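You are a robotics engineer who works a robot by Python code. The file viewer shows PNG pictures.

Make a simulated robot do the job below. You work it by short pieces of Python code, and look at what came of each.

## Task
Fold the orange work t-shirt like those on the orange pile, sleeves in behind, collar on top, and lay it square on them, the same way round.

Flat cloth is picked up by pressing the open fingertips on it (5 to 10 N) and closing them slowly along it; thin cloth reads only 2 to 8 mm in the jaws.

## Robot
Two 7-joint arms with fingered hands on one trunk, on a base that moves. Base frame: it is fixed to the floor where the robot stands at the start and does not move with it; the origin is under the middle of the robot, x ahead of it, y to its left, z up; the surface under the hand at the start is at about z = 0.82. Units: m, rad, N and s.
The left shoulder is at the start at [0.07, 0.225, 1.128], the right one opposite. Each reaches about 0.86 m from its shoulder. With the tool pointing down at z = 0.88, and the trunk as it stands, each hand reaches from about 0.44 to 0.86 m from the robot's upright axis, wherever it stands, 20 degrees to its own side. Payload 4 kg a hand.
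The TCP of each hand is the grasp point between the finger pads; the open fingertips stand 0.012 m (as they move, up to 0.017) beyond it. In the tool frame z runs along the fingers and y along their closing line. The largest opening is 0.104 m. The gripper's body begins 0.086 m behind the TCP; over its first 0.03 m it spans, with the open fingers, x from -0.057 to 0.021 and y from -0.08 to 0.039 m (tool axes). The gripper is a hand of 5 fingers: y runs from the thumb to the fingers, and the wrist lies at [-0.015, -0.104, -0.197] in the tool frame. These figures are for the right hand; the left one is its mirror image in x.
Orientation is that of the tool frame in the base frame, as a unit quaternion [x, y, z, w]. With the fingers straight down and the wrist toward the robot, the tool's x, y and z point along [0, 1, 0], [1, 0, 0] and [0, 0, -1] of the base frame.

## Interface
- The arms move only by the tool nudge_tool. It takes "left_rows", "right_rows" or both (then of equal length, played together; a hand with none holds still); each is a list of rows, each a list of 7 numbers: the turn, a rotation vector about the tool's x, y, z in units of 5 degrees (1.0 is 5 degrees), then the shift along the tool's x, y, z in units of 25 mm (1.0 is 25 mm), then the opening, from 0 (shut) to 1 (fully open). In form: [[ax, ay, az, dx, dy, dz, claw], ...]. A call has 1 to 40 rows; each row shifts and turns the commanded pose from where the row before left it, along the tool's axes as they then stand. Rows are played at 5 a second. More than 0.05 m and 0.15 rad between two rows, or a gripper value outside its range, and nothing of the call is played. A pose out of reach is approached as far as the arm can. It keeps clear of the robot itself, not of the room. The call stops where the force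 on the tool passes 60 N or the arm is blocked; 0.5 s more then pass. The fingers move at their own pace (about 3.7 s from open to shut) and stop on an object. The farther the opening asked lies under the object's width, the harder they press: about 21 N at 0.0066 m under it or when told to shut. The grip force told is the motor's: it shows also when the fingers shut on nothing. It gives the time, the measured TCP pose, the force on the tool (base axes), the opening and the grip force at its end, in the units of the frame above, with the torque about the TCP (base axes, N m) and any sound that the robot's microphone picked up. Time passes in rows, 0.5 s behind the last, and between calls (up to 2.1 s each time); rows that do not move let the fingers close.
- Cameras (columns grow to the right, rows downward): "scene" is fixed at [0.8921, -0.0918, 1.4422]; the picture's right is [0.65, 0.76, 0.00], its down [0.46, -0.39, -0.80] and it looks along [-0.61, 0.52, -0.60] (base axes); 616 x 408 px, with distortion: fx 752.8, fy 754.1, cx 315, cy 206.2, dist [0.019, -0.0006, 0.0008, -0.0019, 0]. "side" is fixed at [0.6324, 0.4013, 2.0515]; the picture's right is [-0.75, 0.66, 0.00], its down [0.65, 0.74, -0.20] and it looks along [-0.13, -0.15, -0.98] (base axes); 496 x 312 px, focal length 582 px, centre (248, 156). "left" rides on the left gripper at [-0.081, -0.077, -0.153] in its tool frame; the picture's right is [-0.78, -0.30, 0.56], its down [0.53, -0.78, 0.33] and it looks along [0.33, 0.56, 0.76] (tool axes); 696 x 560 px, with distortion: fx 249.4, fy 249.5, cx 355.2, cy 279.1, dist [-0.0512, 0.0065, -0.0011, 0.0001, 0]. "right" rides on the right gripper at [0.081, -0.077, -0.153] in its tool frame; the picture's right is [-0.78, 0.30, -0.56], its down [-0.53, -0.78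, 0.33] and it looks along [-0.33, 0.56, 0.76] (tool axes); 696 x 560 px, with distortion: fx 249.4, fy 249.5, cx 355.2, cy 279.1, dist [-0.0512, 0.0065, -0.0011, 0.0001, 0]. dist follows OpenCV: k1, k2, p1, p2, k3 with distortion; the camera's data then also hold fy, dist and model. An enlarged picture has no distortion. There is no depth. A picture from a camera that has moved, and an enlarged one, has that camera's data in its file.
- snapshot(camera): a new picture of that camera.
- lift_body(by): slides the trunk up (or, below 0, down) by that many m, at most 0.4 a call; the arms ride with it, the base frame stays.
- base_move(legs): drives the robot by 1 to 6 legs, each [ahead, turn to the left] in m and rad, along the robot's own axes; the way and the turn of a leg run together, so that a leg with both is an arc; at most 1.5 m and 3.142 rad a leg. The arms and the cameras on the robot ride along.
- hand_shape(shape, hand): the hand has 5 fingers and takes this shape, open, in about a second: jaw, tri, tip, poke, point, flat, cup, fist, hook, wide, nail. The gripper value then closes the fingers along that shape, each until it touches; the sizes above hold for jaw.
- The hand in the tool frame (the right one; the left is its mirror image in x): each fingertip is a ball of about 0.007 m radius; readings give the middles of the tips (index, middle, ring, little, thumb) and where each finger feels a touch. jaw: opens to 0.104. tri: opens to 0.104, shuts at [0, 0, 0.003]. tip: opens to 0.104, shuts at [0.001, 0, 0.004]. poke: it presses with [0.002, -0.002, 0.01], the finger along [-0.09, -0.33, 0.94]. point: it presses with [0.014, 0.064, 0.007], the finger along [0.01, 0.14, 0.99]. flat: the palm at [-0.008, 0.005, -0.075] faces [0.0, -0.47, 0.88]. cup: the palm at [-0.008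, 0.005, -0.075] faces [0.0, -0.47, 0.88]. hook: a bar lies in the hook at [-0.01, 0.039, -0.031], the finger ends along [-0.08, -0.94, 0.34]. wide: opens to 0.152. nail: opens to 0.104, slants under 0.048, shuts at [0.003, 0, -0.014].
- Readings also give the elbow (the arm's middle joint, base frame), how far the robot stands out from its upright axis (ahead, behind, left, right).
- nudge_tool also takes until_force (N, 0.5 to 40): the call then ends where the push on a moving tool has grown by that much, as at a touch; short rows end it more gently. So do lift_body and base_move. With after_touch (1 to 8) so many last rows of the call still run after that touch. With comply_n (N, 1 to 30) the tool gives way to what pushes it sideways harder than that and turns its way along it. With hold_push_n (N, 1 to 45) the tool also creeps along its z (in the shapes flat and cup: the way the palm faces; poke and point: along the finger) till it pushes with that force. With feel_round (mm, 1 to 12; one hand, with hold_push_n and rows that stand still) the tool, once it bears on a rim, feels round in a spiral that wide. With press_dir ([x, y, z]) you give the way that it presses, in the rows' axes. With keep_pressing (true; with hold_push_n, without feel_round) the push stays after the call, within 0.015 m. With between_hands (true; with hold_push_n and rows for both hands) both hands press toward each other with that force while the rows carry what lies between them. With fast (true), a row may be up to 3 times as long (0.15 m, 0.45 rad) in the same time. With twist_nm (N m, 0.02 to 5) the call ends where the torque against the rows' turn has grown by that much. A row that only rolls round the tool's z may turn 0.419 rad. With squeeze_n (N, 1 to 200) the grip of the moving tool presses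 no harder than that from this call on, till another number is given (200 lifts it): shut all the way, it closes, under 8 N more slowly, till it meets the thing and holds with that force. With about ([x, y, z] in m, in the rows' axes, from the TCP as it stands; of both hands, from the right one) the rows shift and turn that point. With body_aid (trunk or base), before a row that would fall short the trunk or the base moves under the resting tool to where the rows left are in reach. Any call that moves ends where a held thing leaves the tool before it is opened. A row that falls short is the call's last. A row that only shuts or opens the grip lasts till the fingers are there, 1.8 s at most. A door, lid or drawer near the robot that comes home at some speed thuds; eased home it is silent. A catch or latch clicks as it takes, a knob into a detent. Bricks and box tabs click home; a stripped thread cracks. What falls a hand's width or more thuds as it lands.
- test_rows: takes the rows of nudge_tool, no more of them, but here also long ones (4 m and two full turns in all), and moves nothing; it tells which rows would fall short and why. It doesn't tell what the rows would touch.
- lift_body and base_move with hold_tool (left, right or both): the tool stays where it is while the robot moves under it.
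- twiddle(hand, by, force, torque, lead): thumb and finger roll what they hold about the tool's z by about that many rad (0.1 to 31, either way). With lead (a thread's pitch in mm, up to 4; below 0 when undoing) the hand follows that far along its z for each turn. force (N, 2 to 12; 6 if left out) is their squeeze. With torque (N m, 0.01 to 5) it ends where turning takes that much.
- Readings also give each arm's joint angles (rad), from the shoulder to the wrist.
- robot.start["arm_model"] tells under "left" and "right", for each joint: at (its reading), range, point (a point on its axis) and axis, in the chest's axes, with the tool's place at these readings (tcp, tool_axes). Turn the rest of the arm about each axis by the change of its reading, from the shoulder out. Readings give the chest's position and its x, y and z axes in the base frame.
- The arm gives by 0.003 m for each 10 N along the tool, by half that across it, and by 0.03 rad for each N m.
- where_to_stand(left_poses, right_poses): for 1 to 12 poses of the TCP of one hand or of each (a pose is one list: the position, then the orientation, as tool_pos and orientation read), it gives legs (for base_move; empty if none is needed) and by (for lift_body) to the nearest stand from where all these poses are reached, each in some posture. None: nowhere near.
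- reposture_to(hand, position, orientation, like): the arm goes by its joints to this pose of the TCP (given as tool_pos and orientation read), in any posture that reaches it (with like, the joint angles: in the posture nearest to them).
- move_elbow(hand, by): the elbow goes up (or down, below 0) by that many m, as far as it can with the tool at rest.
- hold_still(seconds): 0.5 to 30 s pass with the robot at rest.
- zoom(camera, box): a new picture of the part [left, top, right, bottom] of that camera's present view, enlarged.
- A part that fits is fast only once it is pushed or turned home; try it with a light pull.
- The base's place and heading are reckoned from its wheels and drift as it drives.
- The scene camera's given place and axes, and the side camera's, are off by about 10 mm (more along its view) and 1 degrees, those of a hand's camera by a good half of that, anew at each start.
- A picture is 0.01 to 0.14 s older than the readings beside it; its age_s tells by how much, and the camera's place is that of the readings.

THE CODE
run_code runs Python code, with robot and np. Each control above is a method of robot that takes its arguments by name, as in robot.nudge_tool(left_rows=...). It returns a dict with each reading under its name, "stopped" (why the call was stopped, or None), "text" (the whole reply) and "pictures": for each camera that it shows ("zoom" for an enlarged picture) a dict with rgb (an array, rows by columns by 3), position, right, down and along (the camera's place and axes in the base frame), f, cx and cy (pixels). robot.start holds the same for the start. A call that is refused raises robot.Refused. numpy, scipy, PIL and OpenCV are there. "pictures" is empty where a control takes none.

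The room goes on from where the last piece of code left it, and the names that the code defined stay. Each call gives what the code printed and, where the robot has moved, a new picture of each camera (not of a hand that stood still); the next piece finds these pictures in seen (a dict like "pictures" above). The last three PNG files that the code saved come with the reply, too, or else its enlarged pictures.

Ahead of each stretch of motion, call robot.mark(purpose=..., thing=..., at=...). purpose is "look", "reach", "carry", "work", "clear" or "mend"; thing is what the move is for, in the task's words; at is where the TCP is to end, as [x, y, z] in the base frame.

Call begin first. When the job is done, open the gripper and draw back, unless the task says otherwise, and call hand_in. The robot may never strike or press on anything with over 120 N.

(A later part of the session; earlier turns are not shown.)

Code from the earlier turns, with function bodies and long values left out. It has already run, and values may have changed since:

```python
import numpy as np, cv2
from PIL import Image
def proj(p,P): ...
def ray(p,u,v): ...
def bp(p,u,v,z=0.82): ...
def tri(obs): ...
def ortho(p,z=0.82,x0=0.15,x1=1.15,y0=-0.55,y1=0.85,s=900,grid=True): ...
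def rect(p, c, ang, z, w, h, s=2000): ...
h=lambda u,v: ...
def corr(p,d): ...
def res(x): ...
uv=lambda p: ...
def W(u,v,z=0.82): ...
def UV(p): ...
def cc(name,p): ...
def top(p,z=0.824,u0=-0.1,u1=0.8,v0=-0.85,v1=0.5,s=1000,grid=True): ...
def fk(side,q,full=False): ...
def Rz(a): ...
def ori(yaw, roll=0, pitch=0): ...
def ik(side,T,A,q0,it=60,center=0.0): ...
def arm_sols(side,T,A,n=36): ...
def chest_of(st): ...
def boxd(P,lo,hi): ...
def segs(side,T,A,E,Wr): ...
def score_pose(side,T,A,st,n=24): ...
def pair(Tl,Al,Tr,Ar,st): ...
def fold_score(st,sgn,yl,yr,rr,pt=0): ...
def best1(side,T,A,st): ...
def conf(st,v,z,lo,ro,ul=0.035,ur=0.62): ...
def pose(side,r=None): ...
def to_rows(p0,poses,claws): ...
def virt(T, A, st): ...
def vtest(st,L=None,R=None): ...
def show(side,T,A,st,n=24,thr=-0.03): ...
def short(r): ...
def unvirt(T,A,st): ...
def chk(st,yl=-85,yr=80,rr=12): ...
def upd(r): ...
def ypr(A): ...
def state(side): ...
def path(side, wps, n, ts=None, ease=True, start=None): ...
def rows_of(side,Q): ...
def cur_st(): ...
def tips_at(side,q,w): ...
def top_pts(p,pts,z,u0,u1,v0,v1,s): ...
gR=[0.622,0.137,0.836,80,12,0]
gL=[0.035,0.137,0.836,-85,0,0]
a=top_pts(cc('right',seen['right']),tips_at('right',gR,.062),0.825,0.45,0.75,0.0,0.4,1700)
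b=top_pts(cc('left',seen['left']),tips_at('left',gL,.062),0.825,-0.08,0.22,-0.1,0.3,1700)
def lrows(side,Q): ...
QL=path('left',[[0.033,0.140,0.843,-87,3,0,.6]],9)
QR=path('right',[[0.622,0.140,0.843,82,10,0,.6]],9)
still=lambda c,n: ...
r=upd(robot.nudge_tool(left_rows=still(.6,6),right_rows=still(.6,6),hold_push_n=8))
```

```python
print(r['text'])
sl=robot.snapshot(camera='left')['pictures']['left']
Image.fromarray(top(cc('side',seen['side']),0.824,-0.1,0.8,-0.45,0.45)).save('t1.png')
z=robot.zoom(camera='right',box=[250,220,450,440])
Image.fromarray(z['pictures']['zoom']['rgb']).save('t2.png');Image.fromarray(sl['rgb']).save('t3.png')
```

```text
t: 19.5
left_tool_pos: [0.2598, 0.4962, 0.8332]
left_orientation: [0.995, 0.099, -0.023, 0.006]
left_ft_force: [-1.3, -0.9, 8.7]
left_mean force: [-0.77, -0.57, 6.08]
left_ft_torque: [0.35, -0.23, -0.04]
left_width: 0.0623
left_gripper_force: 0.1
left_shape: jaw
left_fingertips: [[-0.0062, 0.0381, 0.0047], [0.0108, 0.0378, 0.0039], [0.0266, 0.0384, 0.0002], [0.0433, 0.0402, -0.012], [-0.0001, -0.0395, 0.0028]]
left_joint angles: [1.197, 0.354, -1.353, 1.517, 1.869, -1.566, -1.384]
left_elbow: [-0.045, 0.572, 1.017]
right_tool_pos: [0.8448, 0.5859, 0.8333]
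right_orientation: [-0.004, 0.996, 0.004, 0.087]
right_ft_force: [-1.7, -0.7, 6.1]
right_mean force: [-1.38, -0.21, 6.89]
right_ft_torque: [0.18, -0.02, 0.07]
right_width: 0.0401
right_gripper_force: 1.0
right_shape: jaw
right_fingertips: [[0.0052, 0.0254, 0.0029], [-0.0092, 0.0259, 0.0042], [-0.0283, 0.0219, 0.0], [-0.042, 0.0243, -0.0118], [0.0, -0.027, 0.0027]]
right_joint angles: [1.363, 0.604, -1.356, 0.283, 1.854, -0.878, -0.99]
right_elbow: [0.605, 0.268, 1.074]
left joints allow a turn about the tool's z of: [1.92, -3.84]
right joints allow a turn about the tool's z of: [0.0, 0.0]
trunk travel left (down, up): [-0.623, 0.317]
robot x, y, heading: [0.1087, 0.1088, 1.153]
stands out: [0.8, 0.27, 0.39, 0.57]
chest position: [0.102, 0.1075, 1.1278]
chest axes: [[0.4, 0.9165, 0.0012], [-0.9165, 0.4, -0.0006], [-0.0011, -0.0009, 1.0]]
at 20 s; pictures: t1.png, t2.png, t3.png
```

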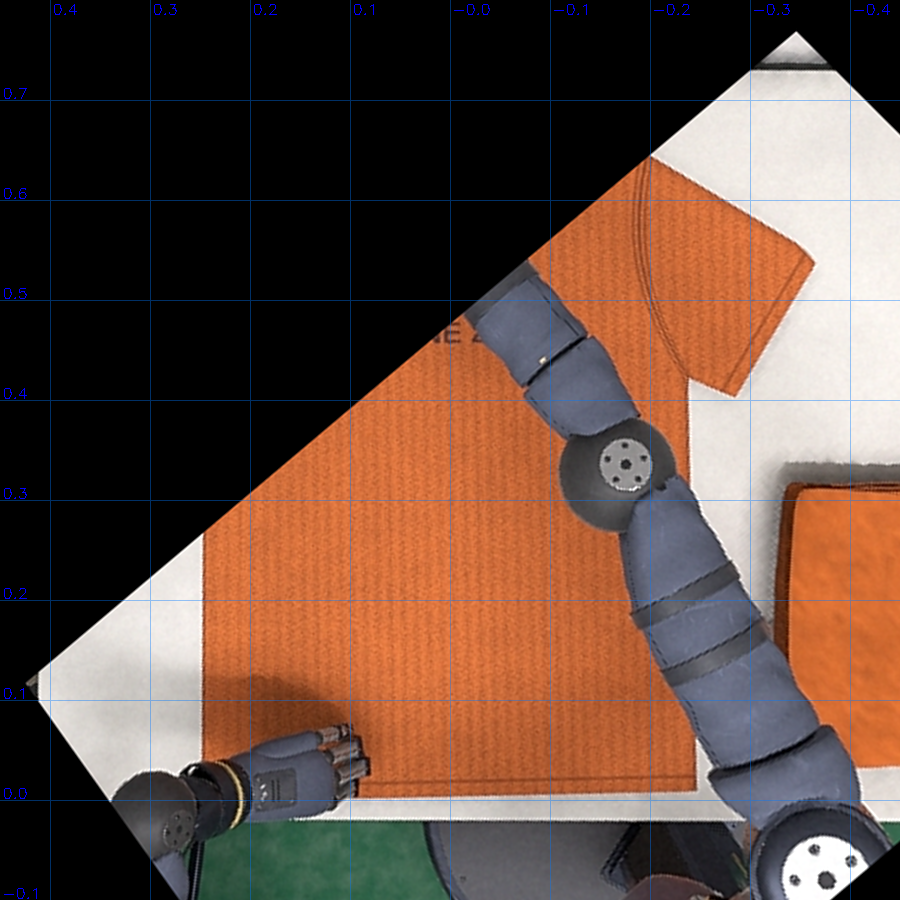

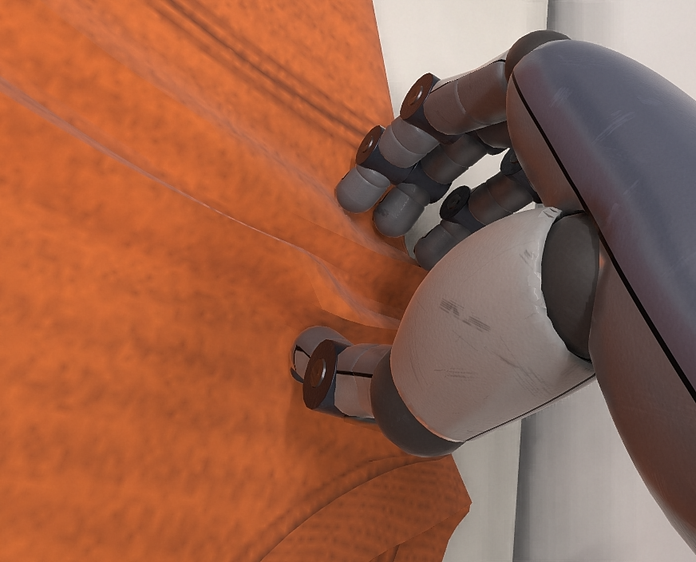

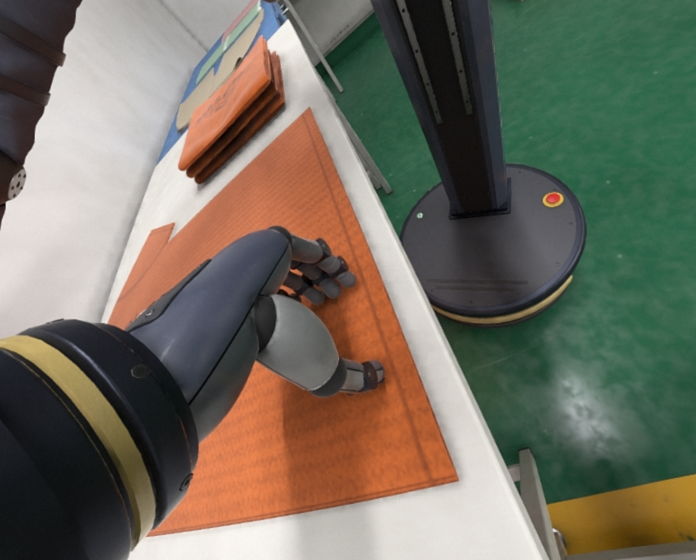

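```python
robot.mark(purpose='work',thing='orange work t-shirt, pinch the left fold line',at=[float(x) for x in W(0.033,0.110,0.833)])
n=15;cl=np.linspace(.6,0,n+1)[1:]
rl=[[0,0,0,0,0.029/n/.025,0,float(c)] for c in cl]+still(0,3)
rr=[[0,0,0,0,-0.031/n/.025,0,float(min(c,.385))] for c in cl]+still(0,3)
r=upd(robot.nudge_tool(left_rows=rl,right_rows=rr,hold_push_n=7))
print(r['text'])
```

```text
t 24.1 stopped None
left uvz [0.0337 0.1105 0.8326] F [1.4, 2.6, 7.7] w 0.0115 g 20.9 q [1.18, 0.339, -1.358, 1.588, 1.847, -1.529, -1.307]
right uvz [0.62   0.1104 0.8336] F [-4.0, 1.1, 6.8] w 0.0121 g 21.5 q [1.319, 0.817, -1.382, 0.639, 1.796, -0.822, -0.813]
base [-0.1744 -0.2218] 57.6 chest z 1.1279
t: 24.1
left_tool_pos: [0.2654, 0.4682, 0.8326]
left_orientation: [0.995, 0.099, -0.023, 0.006]
left_ft_force: [1.4, 2.6, 7.7]
left_mean force: [0.97, 2.96, 6.99]
left_ft_torque: [-0.06, -0.05, -0.23]
left_width: 0.0115
left_gripper_force: 20.9
left_shape: jaw
left_fingertips: [[-0.0073, 0.014, 0.005], [0.0113, 0.0137, 0.0027], [0.0279, 0.0095, 0.0014], [0.0434, 0.0112, -0.0122], [-0.0015, -0.0026, -0.0001]]
left_joint angles: [1.18, 0.339, -1.358, 1.588, 1.847, -1.529, -1.307]
left_elbow: [-0.041, 0.57, 1.011]
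right_tool_pos: [0.8453, 0.5548, 0.8336]
right_orientation: [-0.004, 0.996, 0.008, 0.086]
right_ft_force: [-4.0, 1.1, 6.8]
right_mean force: [-3.35, 1.27, 6.72]
right_ft_torque: [0.31, -0.3, -0.22]
right_width: 0.0121
right_gripper_force: 21.5
right_shape: jaw
right_fingertips: [[0.0058, 0.0151, 0.0042], [-0.0124, 0.013, 0.0025], [-0.0274, 0.0096, -0.0003], [-0.0427, 0.0114, -0.0125], [0.0018, -0.002, -0.0014]]
right_joint angles: [1.319, 0.817, -1.382, 0.639, 1.796, -0.822, -0.813]
right_elbow: [0.639, 0.206, 1.072]
left joints allow a turn about the tool's z of: [2.094, -3.665]
right joints allow a turn about the tool's z of: [1.92, -0.175]
trunk travel left (down, up): [-0.623, 0.317]
robot x, y, heading: [0.1087, 0.1088, 1.153]
stands out: [0.76, 0.27, 0.39, 0.58]
chest position: [0.1017, 0.1077, 1.1279]
chest axes: [[0.4003, 0.9164, 0.0012], [-0.9164, 0.4003, -0.0009], [-0.0013, -0.0007, 1.0]]
at 24 s; pictures: scene, right, left, side
```

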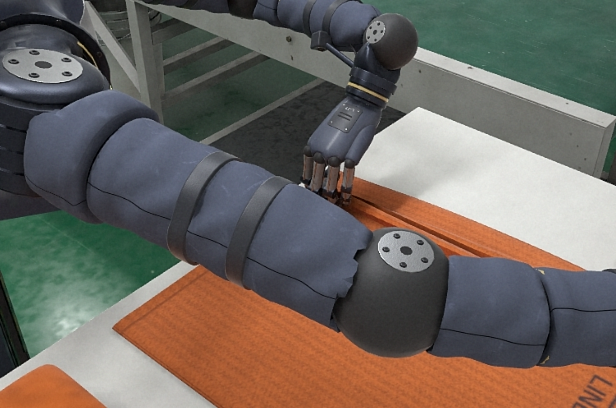

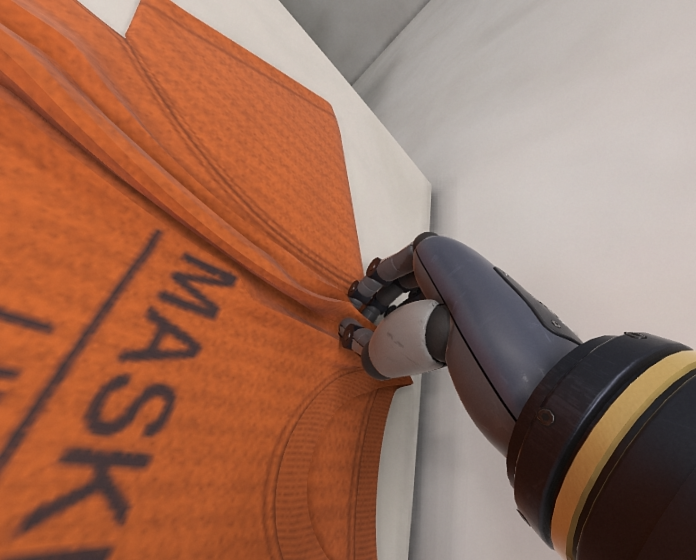

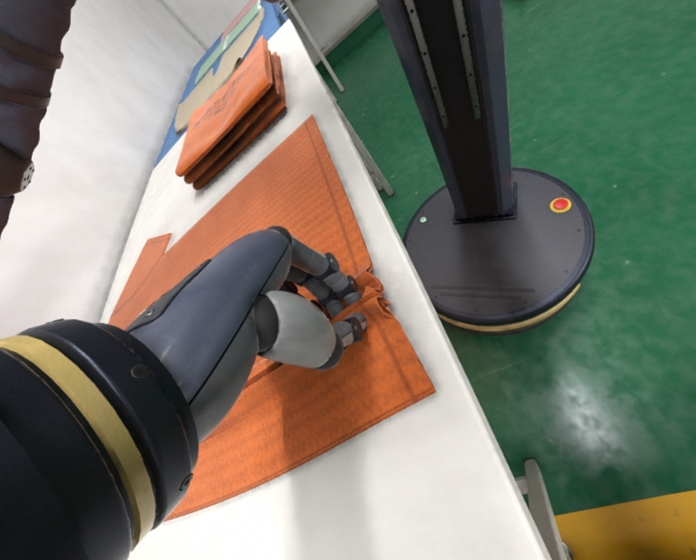

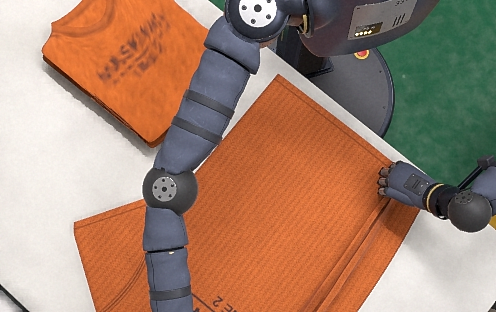

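```python
z=robot.zoom(camera='left',box=[310,240,440,370]);Image.fromarray(z['pictures']['zoom']['rgb']).save('t2.png')
z=robot.zoom(camera='right',box=[280,250,440,410]);Image.fromarray(z['pictures']['zoom']['rgb']).save('t3.png')
Image.fromarray(np.hstack([top(cc('side',seen['side']),0.824,-0.1,0.8,-0.45,0.45,750),top(cc('right',seen['right']),0.824,-0.1,0.8,-0.45,0.45,750)])).save('t1.png')
```

```text
at 24 s; pictures: t2.png, t3.png, t1.png
```

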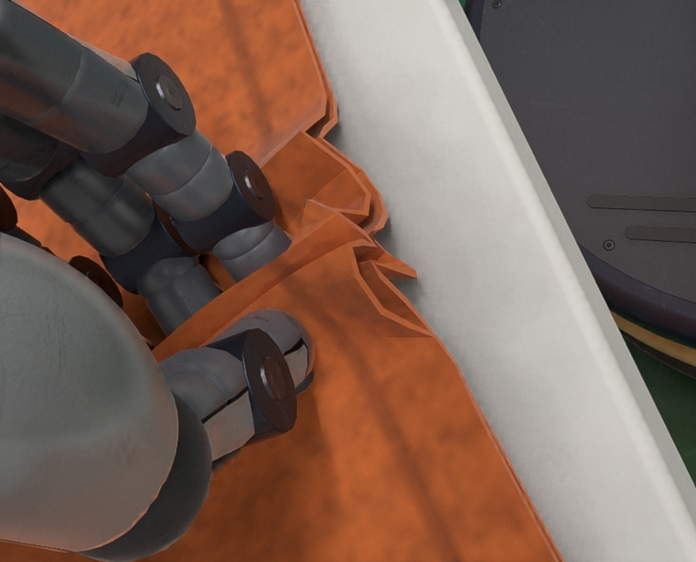

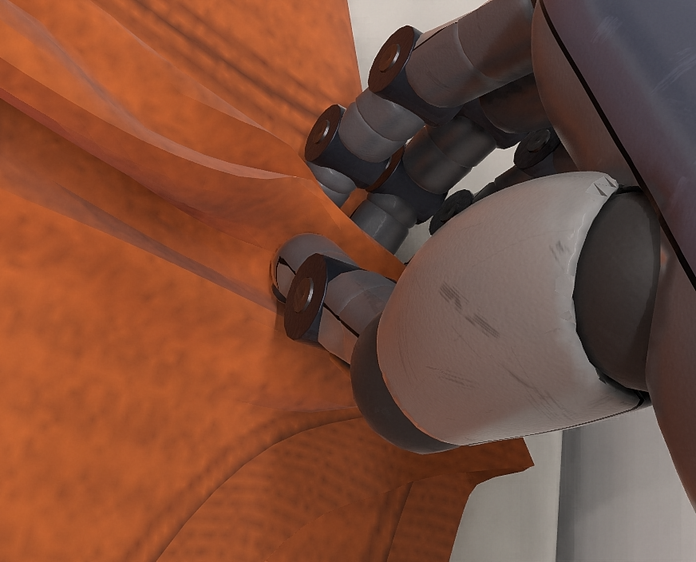

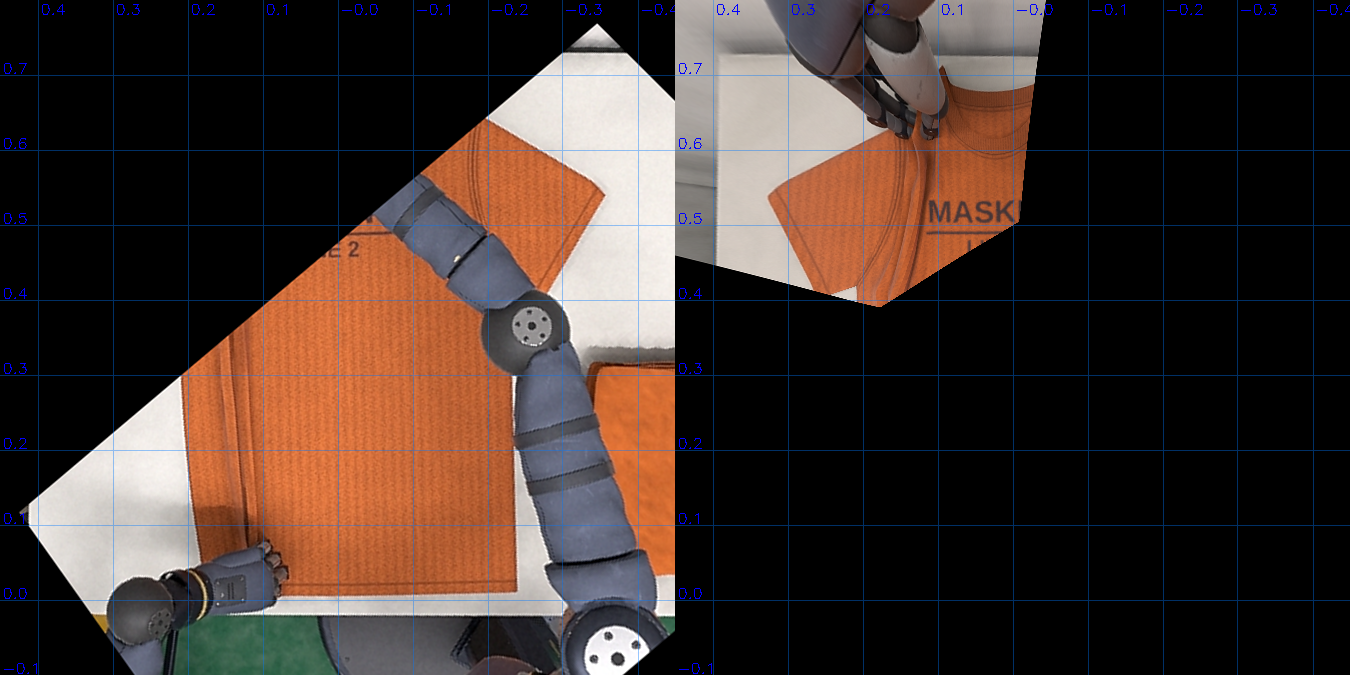

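```python
robot.mark(purpose='work',thing='orange work t-shirt, fold left side and sleeve behind',at=[float(x) for x in W(0.033,-0.105,1.07)])
def sh(side):
    s=state(side);s[6]=0;return s
QL=path('left',[[0.033,0.09,0.875,-87,3,0,0],[0.032,-0.105,1.068,-82,3,0,0]],22,ts=[.18,1],start=sh('left'))
QR=path('right',[[0.622,0.09,0.875,82,10,0,0],[0.624,-0.105,1.075,82,10,0,0]],22,ts=[.18,1],start=sh('right'))
rl,rr=rows_of('left',QL),rows_of('right',QR)
t=short(robot.test_rows(left_rows=rl,right_rows=rr));print(t)
if 'every row' in t: r=upd(robot.nudge_tool(left_rows=rl,right_rows=rr))
```

```text
left 22 max step 0.020 m 0.007 rad
right 22 max step 0.020 m 0.004 rad
every row is in reach
t 29.0 stopped None
left uvz [ 0.0336 -0.1061  1.0639] F [1.2, 0.8, -0.7] w 0.0112 g 21.2 q [1.58, -0.026, -1.15, 1.909, 2.049, -1.403, -0.417]
right uvz [ 0.6251 -0.1038  1.0702] F [-2.4, 1.4, -2.8] w 0.0074 g 21.0 q [1.733, 1.351, -1.285, 1.096, 1.676, -1.396, -0.737]
base [-0.1744 -0.2218] 57.6 chest z 1.1284
at 29 s; pictures: scene, right, left, side
```

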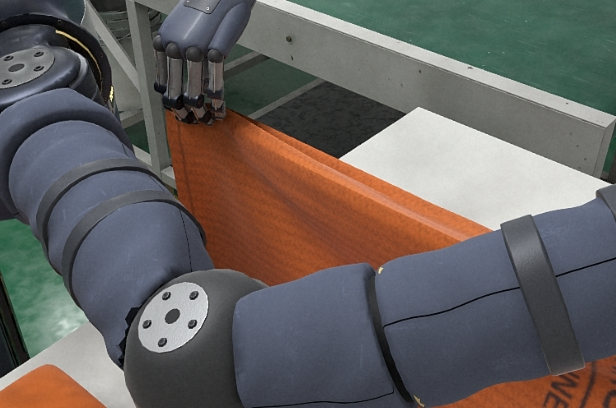

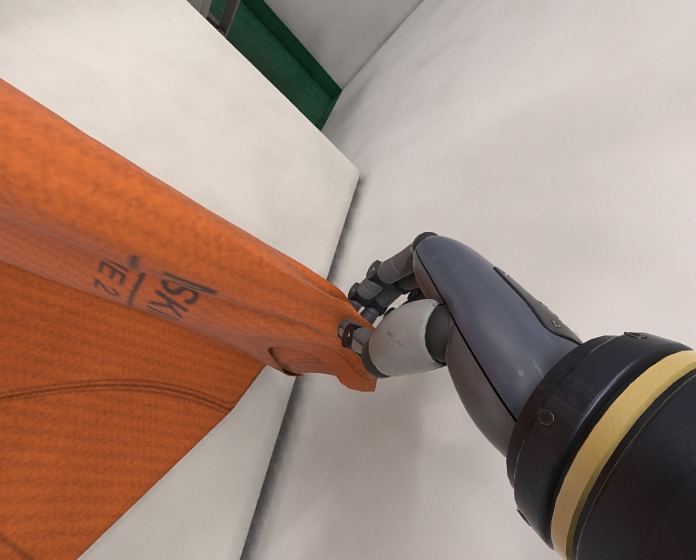

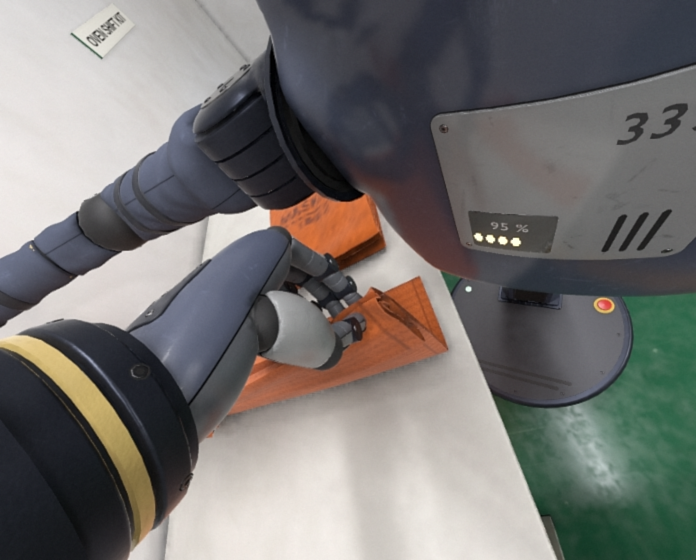

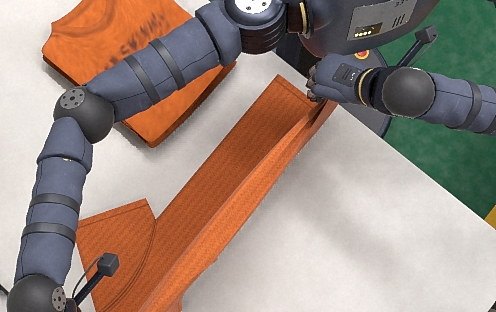

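```python
z=robot.zoom(camera='left',box=[190,250,470,470]);zl=z['pictures']['zoom'];Image.fromarray(zl['rgb']).save('t2.png')
z=robot.zoom(camera='side',box=[100,170,300,312]);zs=z['pictures']['zoom'];Image.fromarray(zs['rgb']).resize((992,624),Image.LANCZOS).save('t3.png')
z=robot.zoom(camera='left',box=[170,380,290,480]);zl2=z['pictures']['zoom'];Image.fromarray(zl2['rgb']).save('t1.png')
for c,p in(('left',zl),('side',zs),('left',zl2)):
    print(c,[proj(cc(c,p),W(0.53,v,z_)).round(0) for v,z_ in((-0.1,0.82),(-0.1,0.86),(-0.07,0.82),(-0.1,1.05))])
```

```text
left [array([101., 417.]), array([ 60., 421.]), array([ 98., 454.]), array([-229.,  451.])]
side [array([179., 285.]), array([173., 287.]), array([203., 306.]), array([138., 298.])]
left [array([348., 207.]), array([260., 216.]), array([342., 286.]), array([-353.,  280.])]
at 31 s; pictures: t2.png, t3.png, t1.png
```

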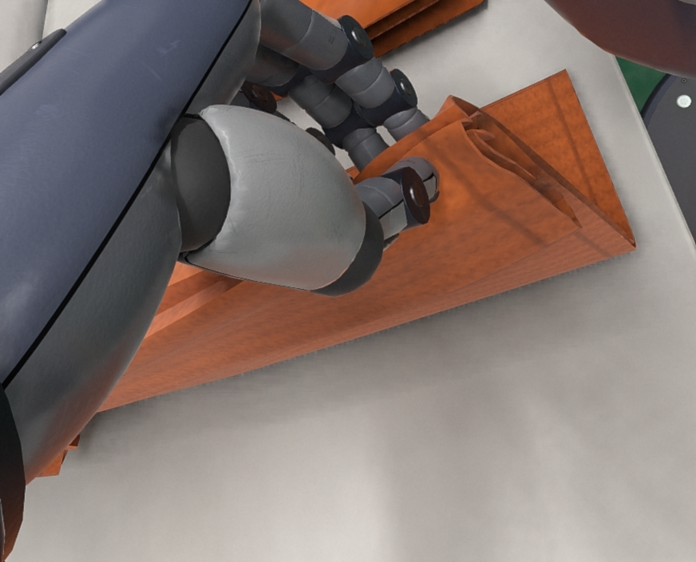

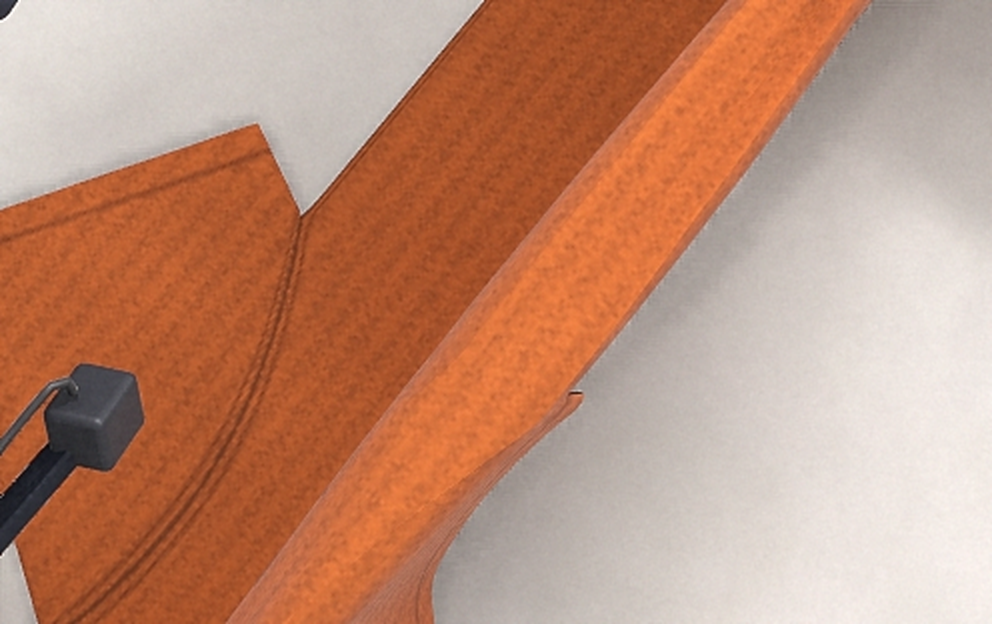

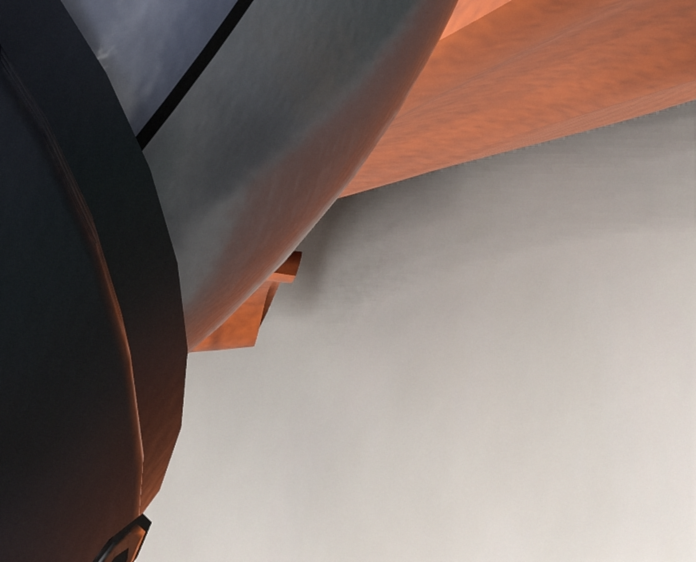

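```python
robot.mark(purpose='work',thing='orange work t-shirt, fold left side and sleeve behind',at=[float(x) for x in W(0.033,0.126,0.841)])
QL=path('left',[[0.033,-0.096,1.045,-82,3,0,0],[0.033,0.104,0.858,-87,3,0,0],[0.033,0.126,0.841,-87,3,0,0]],28,ts=[.075,.9,1],start=sh('left'))
QR=path('right',[[0.625,-0.096,1.048,82,10,0,0],[0.625,0.104,0.858,82,10,0,0],[0.625,0.126,0.841,82,10,0,0]],28,ts=[.075,.9,1],start=sh('right'))
rl,rr=rows_of('left',QL),rows_of('right',QR)
t=short(robot.test_rows(left_rows=rl,right_rows=rr));print(t)
if 'every row' in t: r=upd(robot.nudge_tool(left_rows=rl,right_rows=rr))
```

```text
left 28 max step 0.017 m 0.007 rad
right 28 max step 0.017 m 0.006 rad
every row is in reach
t 37.5 stopped None
left uvz [0.0329 0.126  0.8409] F [0.0, -1.7, 2.0] w 0.0112 g 21.3 q [1.201, 0.353, -1.347, 1.569, 1.864, -1.553, -1.328]
right uvz [0.6259 0.1264 0.8423] F [-2.5, -0.1, 1.4] w 0.0074 g 20.7 q [1.353, 0.723, -1.353, 0.49, 1.773, -0.869, -0.86]
base [-0.1744 -0.2218] 57.6 chest z 1.1284
at 37 s; pictures: scene, right, left, side
```

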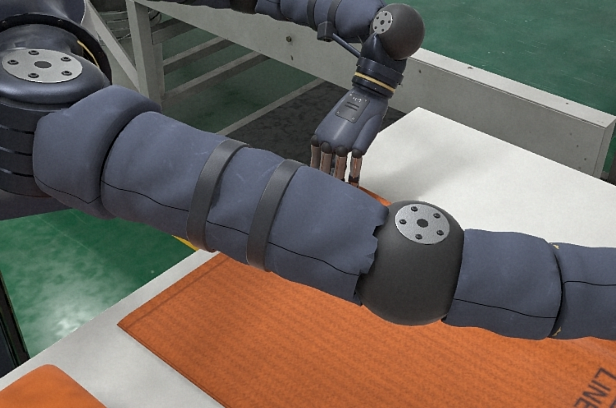

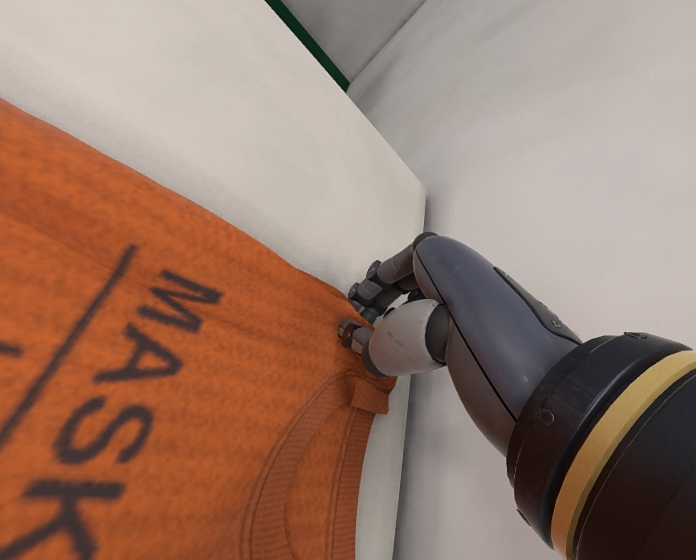

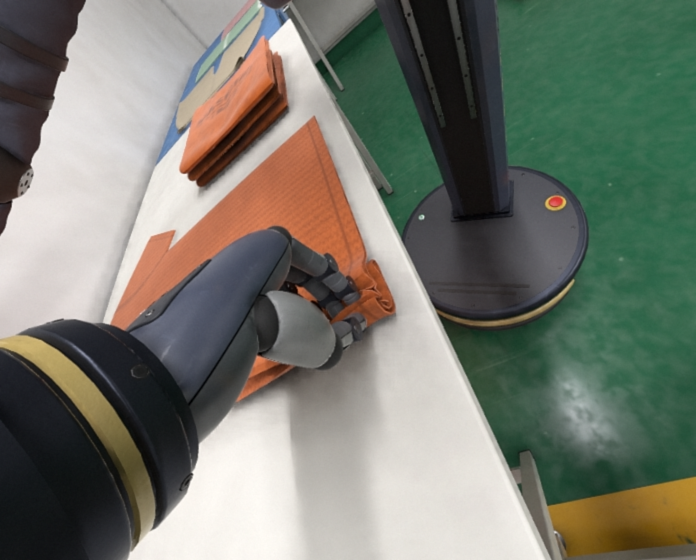

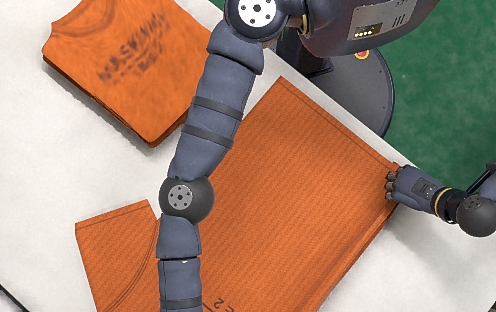

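```python
z=robot.zoom(camera='left',box=[310,240,440,370]);Image.fromarray(z['pictures']['zoom']['rgb']).save('t2.png')
z=robot.zoom(camera='right',box=[280,260,440,440]);Image.fromarray(z['pictures']['zoom']['rgb']).save('t3.png')
Image.fromarray(np.hstack([top(cc('side',seen['side']),0.826,-0.1,0.8,-0.4,0.25,900),top(cc('right',seen['right']),0.826,-0.1,0.8,-0.15,0.25,900),top(cc('left',seen['left']),0.826,-0.1,0.8,-0.3,0.25,900)])).save('t1.png')
```

```text
at 37 s; pictures: t2.png, t3.png, t1.png
```

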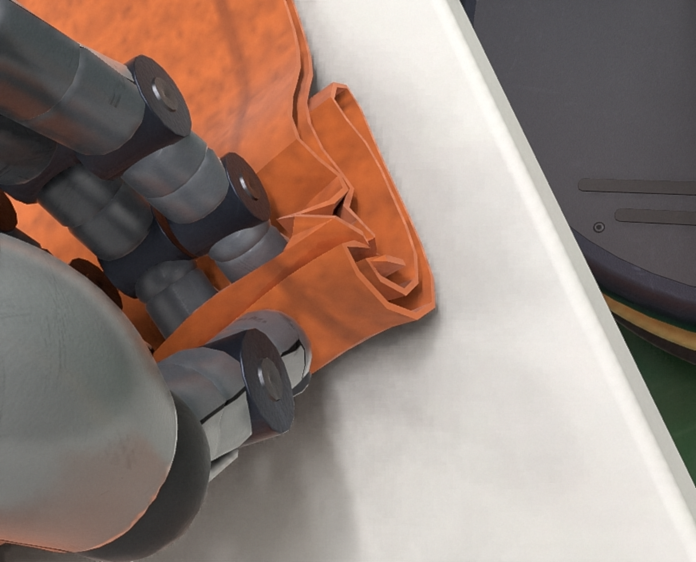

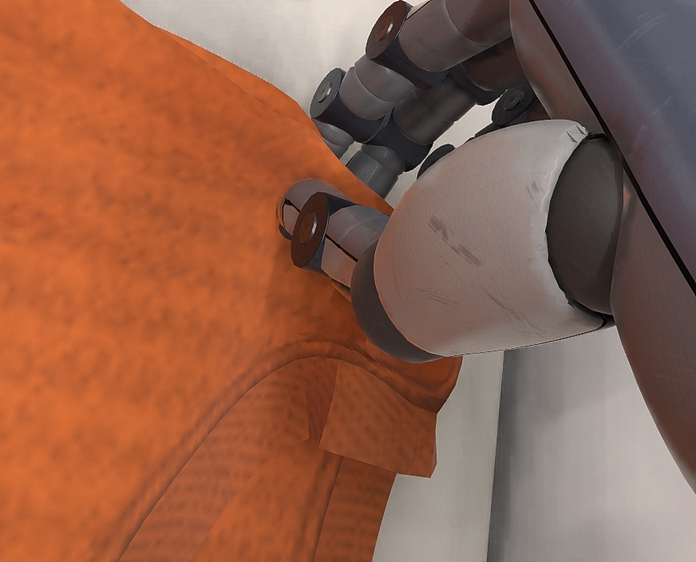

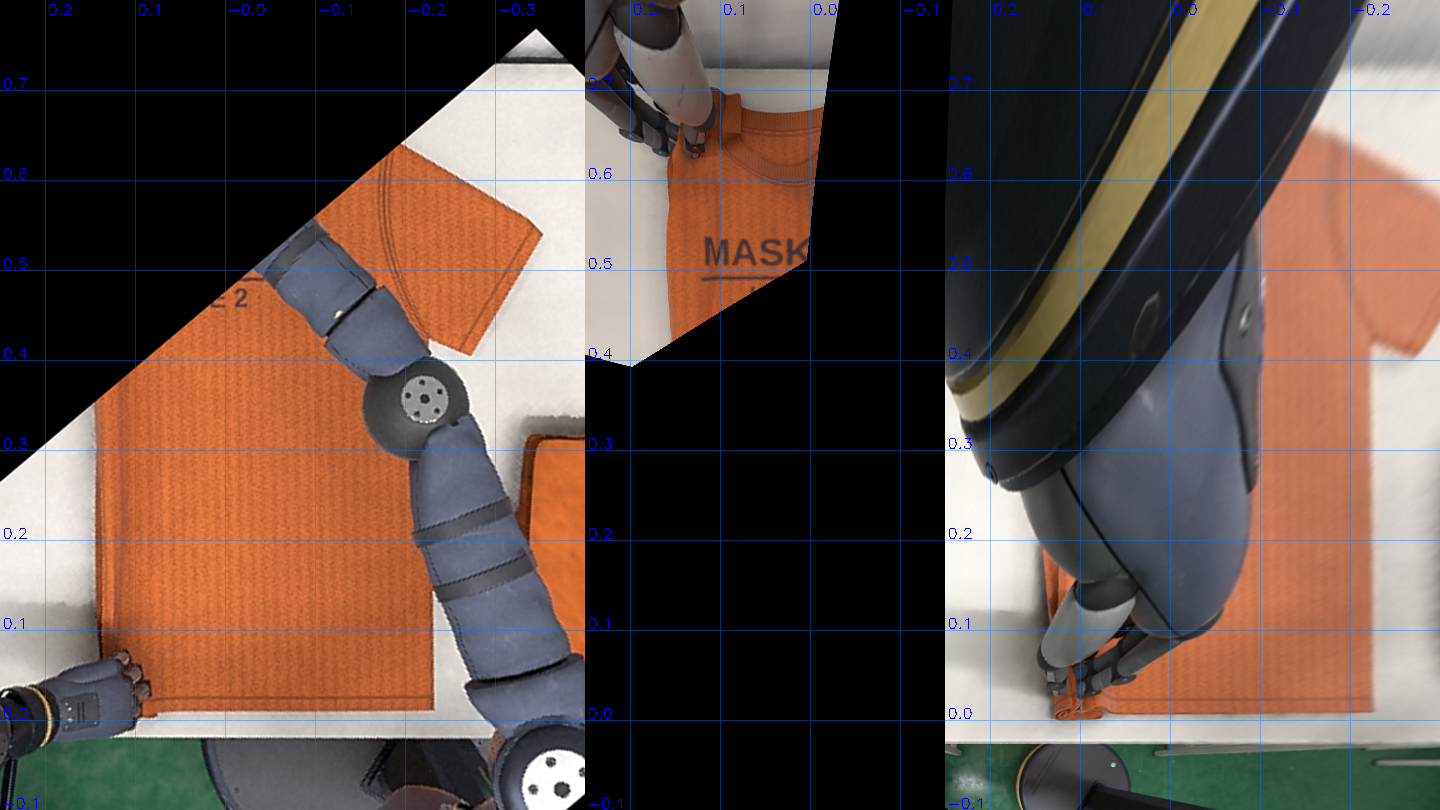

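```python
robot.mark(purpose='clear',thing='orange work t-shirt, left fold',at=[float(x) for x in W(0.033,0.143,0.89)])
sl_,sr_=state('left'),state('right')
QL=np.vstack([path('left',[[0.033,0.145,0.844,-87,3,0,.55]],8,ease=False,start=sl_),path('left',[[0.033,0.143,0.895,-87,3,0,.6]],5,ease=False,start=[0.033,0.145,0.844,-87,3,0,.55])])
QR=np.vstack([path('right',[[0.624,0.143,0.846,82,10,0,.55]],8,ease=False,start=sr_),path('right',[[0.622,0.143,0.895,82,10,0,.6]],5,ease=False,start=[0.624,0.143,0.846,82,10,0,.55])])
rl,rr=rows_of('left',QL),rows_of('right',QR)
t=short(robot.test_rows(left_rows=rl,right_rows=rr));print(t)
if 'every row' in t: r=upd(robot.nudge_tool(left_rows=rl,right_rows=rr))
def views(name='t1.png',z=0.826):
    ims=[top(cc(c,robot.snapshot(camera=c)['pictures'][c]),z,-0.1,0.8,a,b,850) for c,a,b in(('side',-0.4,0.25),('right',-0.3,0.25),('left',-0.3,0.25))]
    Image.fromarray(np.hstack(ims)).save(name)
z=robot.zoom(camera='left',box=[330,280,470,420]);Image.fromarray(z['pictures']['zoom']['rgb']).save('t2.png')
views()
```

```text
left 13 max step 0.010 m 0.001 rad
right 13 max step 0.010 m 0.001 rad
every row is in reach
t 40.5 stopped None
left uvz [0.0328 0.1435 0.8951] F [-0.7, 1.2, 0.2] w 0.0619 g 0.1 q [1.29, 0.361, -1.302, 1.553, 1.946, -1.628, -1.304]
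right uvz [0.6222 0.1432 0.894 ] F [-0.6, 0.2, 0.3] w 0.0632 g 0.1 q [1.459, 0.705, -1.414, 0.494, 1.761, -0.93, -0.798]
base [-0.1744 -0.2218] 57.6 chest z 1.1306
at 41 s; pictures: scene, right, left, side, t2.png, t1.png
```

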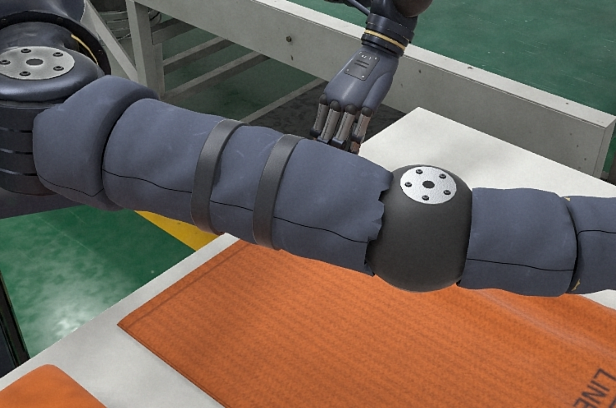

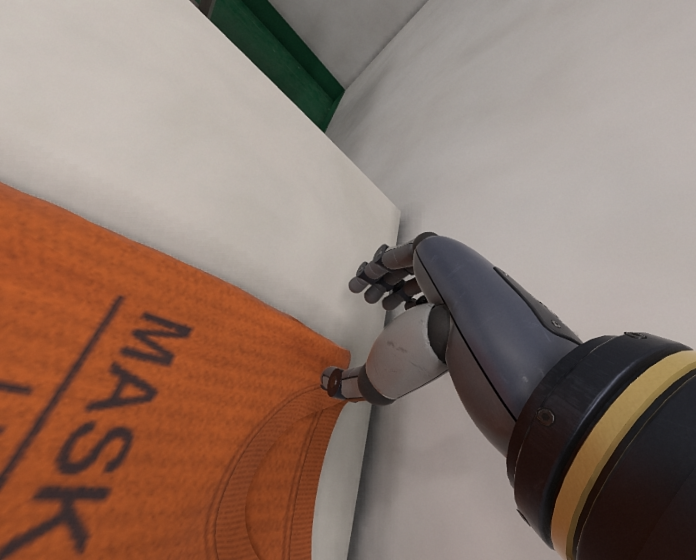

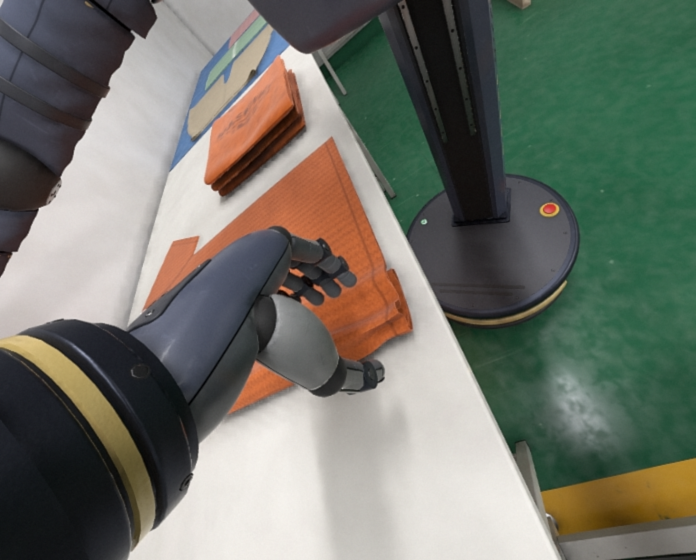

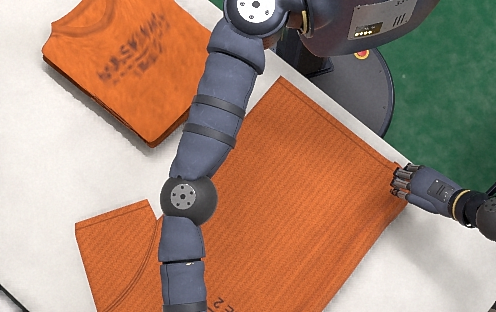

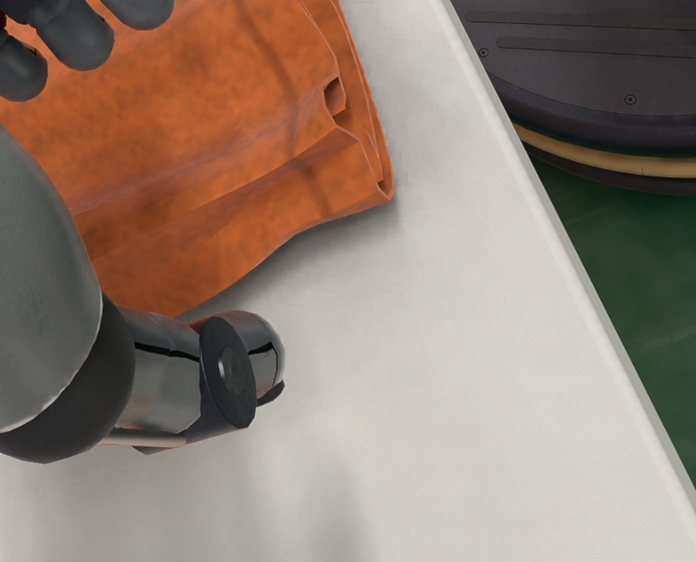

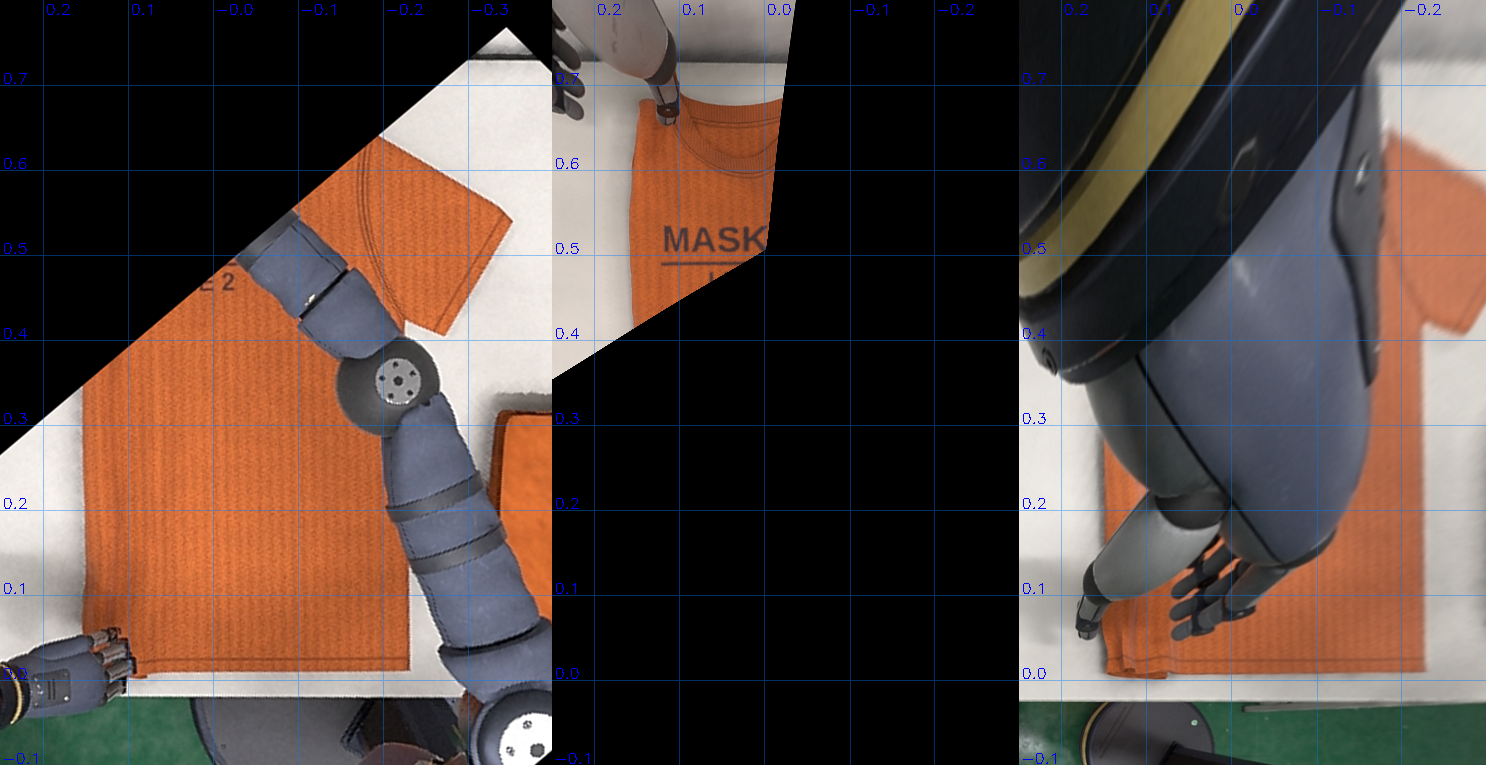

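```python
gL=[0.042,-0.118,0.838,-87,3,0];gR=[0.630,-0.117,0.838,85,10,0]
for topR in([0.634,0.135,1.065,78,12,5],[0.634,0.135,1.065,72,15,10]):
    print(short(robot.test_rows(left_rows=lrows('left',[gL,[0.042,-0.08,0.833,-87,3,0],[0.042,0.13,1.055,-82,3,0],[0.042,-0.1,0.84,-87,3,0],[0.042,-0.12,0.9,-87,3,0]]),right_rows=lrows('right',[gR,[0.63,-0.088,0.833,85,10,0],topR,[0.634,-0.1,0.84,85,10,0],[0.634,-0.12,0.9,85,10,0]])))[:300])
QL=path('left',[[0.040,-0.085,0.885,-87,3,0,.6],[0.042,-0.118,0.852,-87,3,0,.6]],14,ts=[.7,1])
QR=path('right',[[0.629,-0.085,0.885,85,10,0,.6],[0.630,-0.117,0.852,85,10,0,.6]],14,ts=[.7,1])
rl,rr=rows_of('left',QL),rows_of('right',QR)
t=short(robot.test_rows(left_rows=rl,right_rows=rr));print(t)
if 'every row' in t:
    robot.mark(purpose='reach',thing='orange work t-shirt, right fold line',at=[float(x) for x in W(0.042,-0.118,0.834)])
    r=upd(robot.nudge_tool(left_rows=rl,right_rows=rr))
    a=top_pts(cc('right',r['pictures']['right']),tips_at('right',gR,.062),0.825,0.45,0.75,-0.22,0.18,1700)
    b=top_pts(cc('left',r['pictures']['left']),tips_at('left',gL,.062),0.825,-0.08,0.22,-0.28,0.12,1700)
    Image.fromarray(np.hstack([a,b])).save('t1.png')
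```

```text
every row is in reach
every row is in reach
left 14 max step 0.031 m 0.001 rad
right 14 max step 0.031 m 0.009 rad
every row is in reach
t 43.8 stopped None
left uvz [ 0.0417 -0.1181  0.8505] F [-0.7, 1.4, 2.3] w 0.0619 g 0.1 q [1.189, 0.0, -1.531, 1.899, 1.662, -1.253, -0.681]
right uvz [ 0.6315 -0.1175  0.8512] F [-1.3, -1.3, -1.4] w 0.0643 g 0.2 q [1.192, 1.422, -1.381, 1.112, 2.061, -0.852, -1.058]
base [-0.1744 -0.2218] 57.6 chest z 1.1275
Traceback (most recent call last):
  File "code35", line 12, in <module>
    a=top_pts(cc('right',r['pictures']['right']),tips_at('right',gR,.062),0.825,0.45,0.75,-0.22,0.18,1700)
                         ~~~~~~~~~~~~~^^^^^^^^^
KeyError: 'right'
at 44 s; pictures: scene, right, left, side
```

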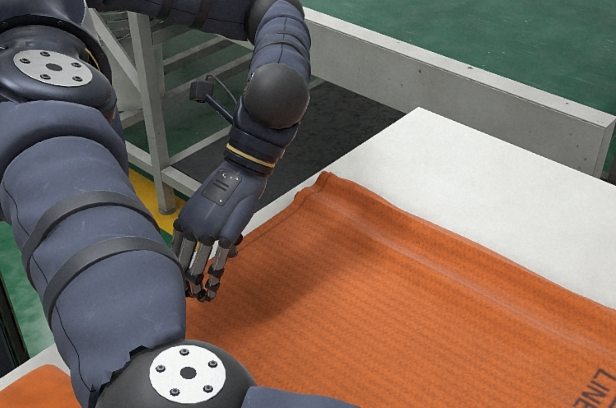

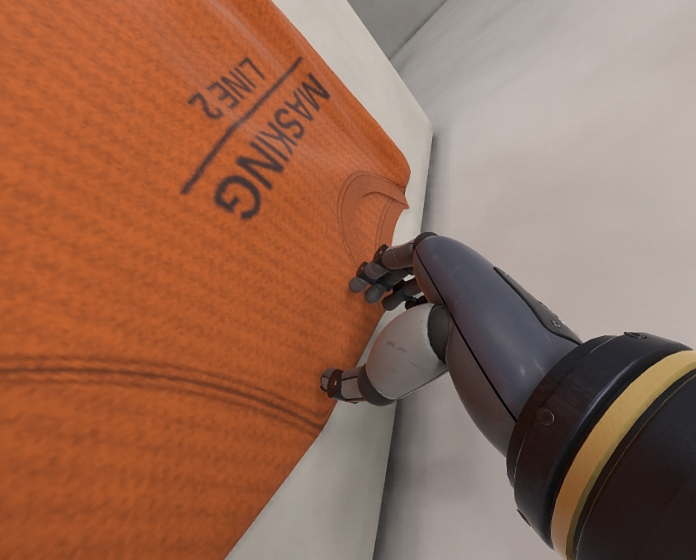

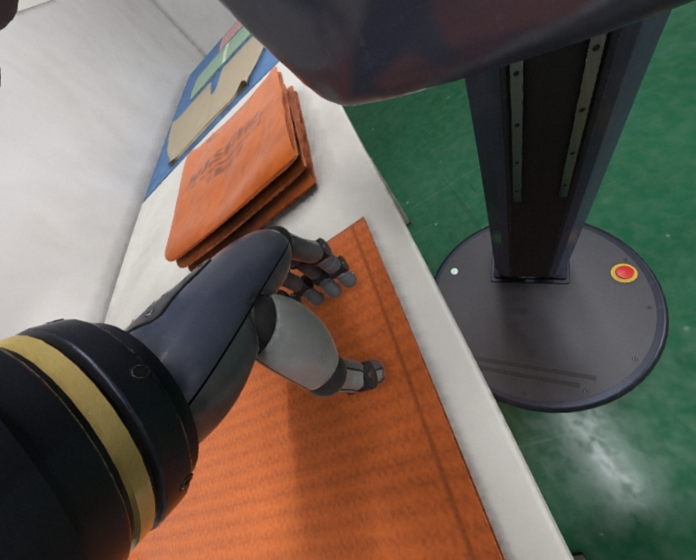

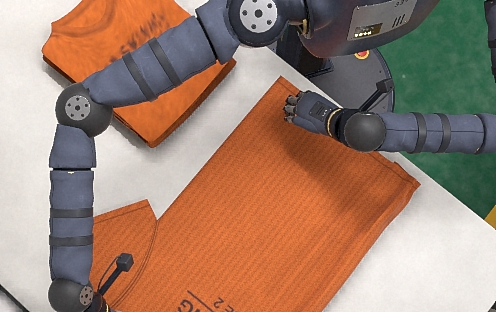

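```python
a=top_pts(cc('right',seen['right']),tips_at('right',gR,.062),0.825,0.42,0.75,-0.22,0.2,1600)
b=top_pts(cc('left',seen['left']),tips_at('left',gL,.062),0.825,-0.08,0.25,-0.28,0.12,1600)
Image.fromarray(np.hstack([a[:525],b[:525]])).save('t1.png')
Image.fromarray(top(cc('side',seen['side']),0.826,-0.1,0.8,-0.45,0.3)).save('t2.png')
```

```text
at 44 s; pictures: t1.png, t2.png
```

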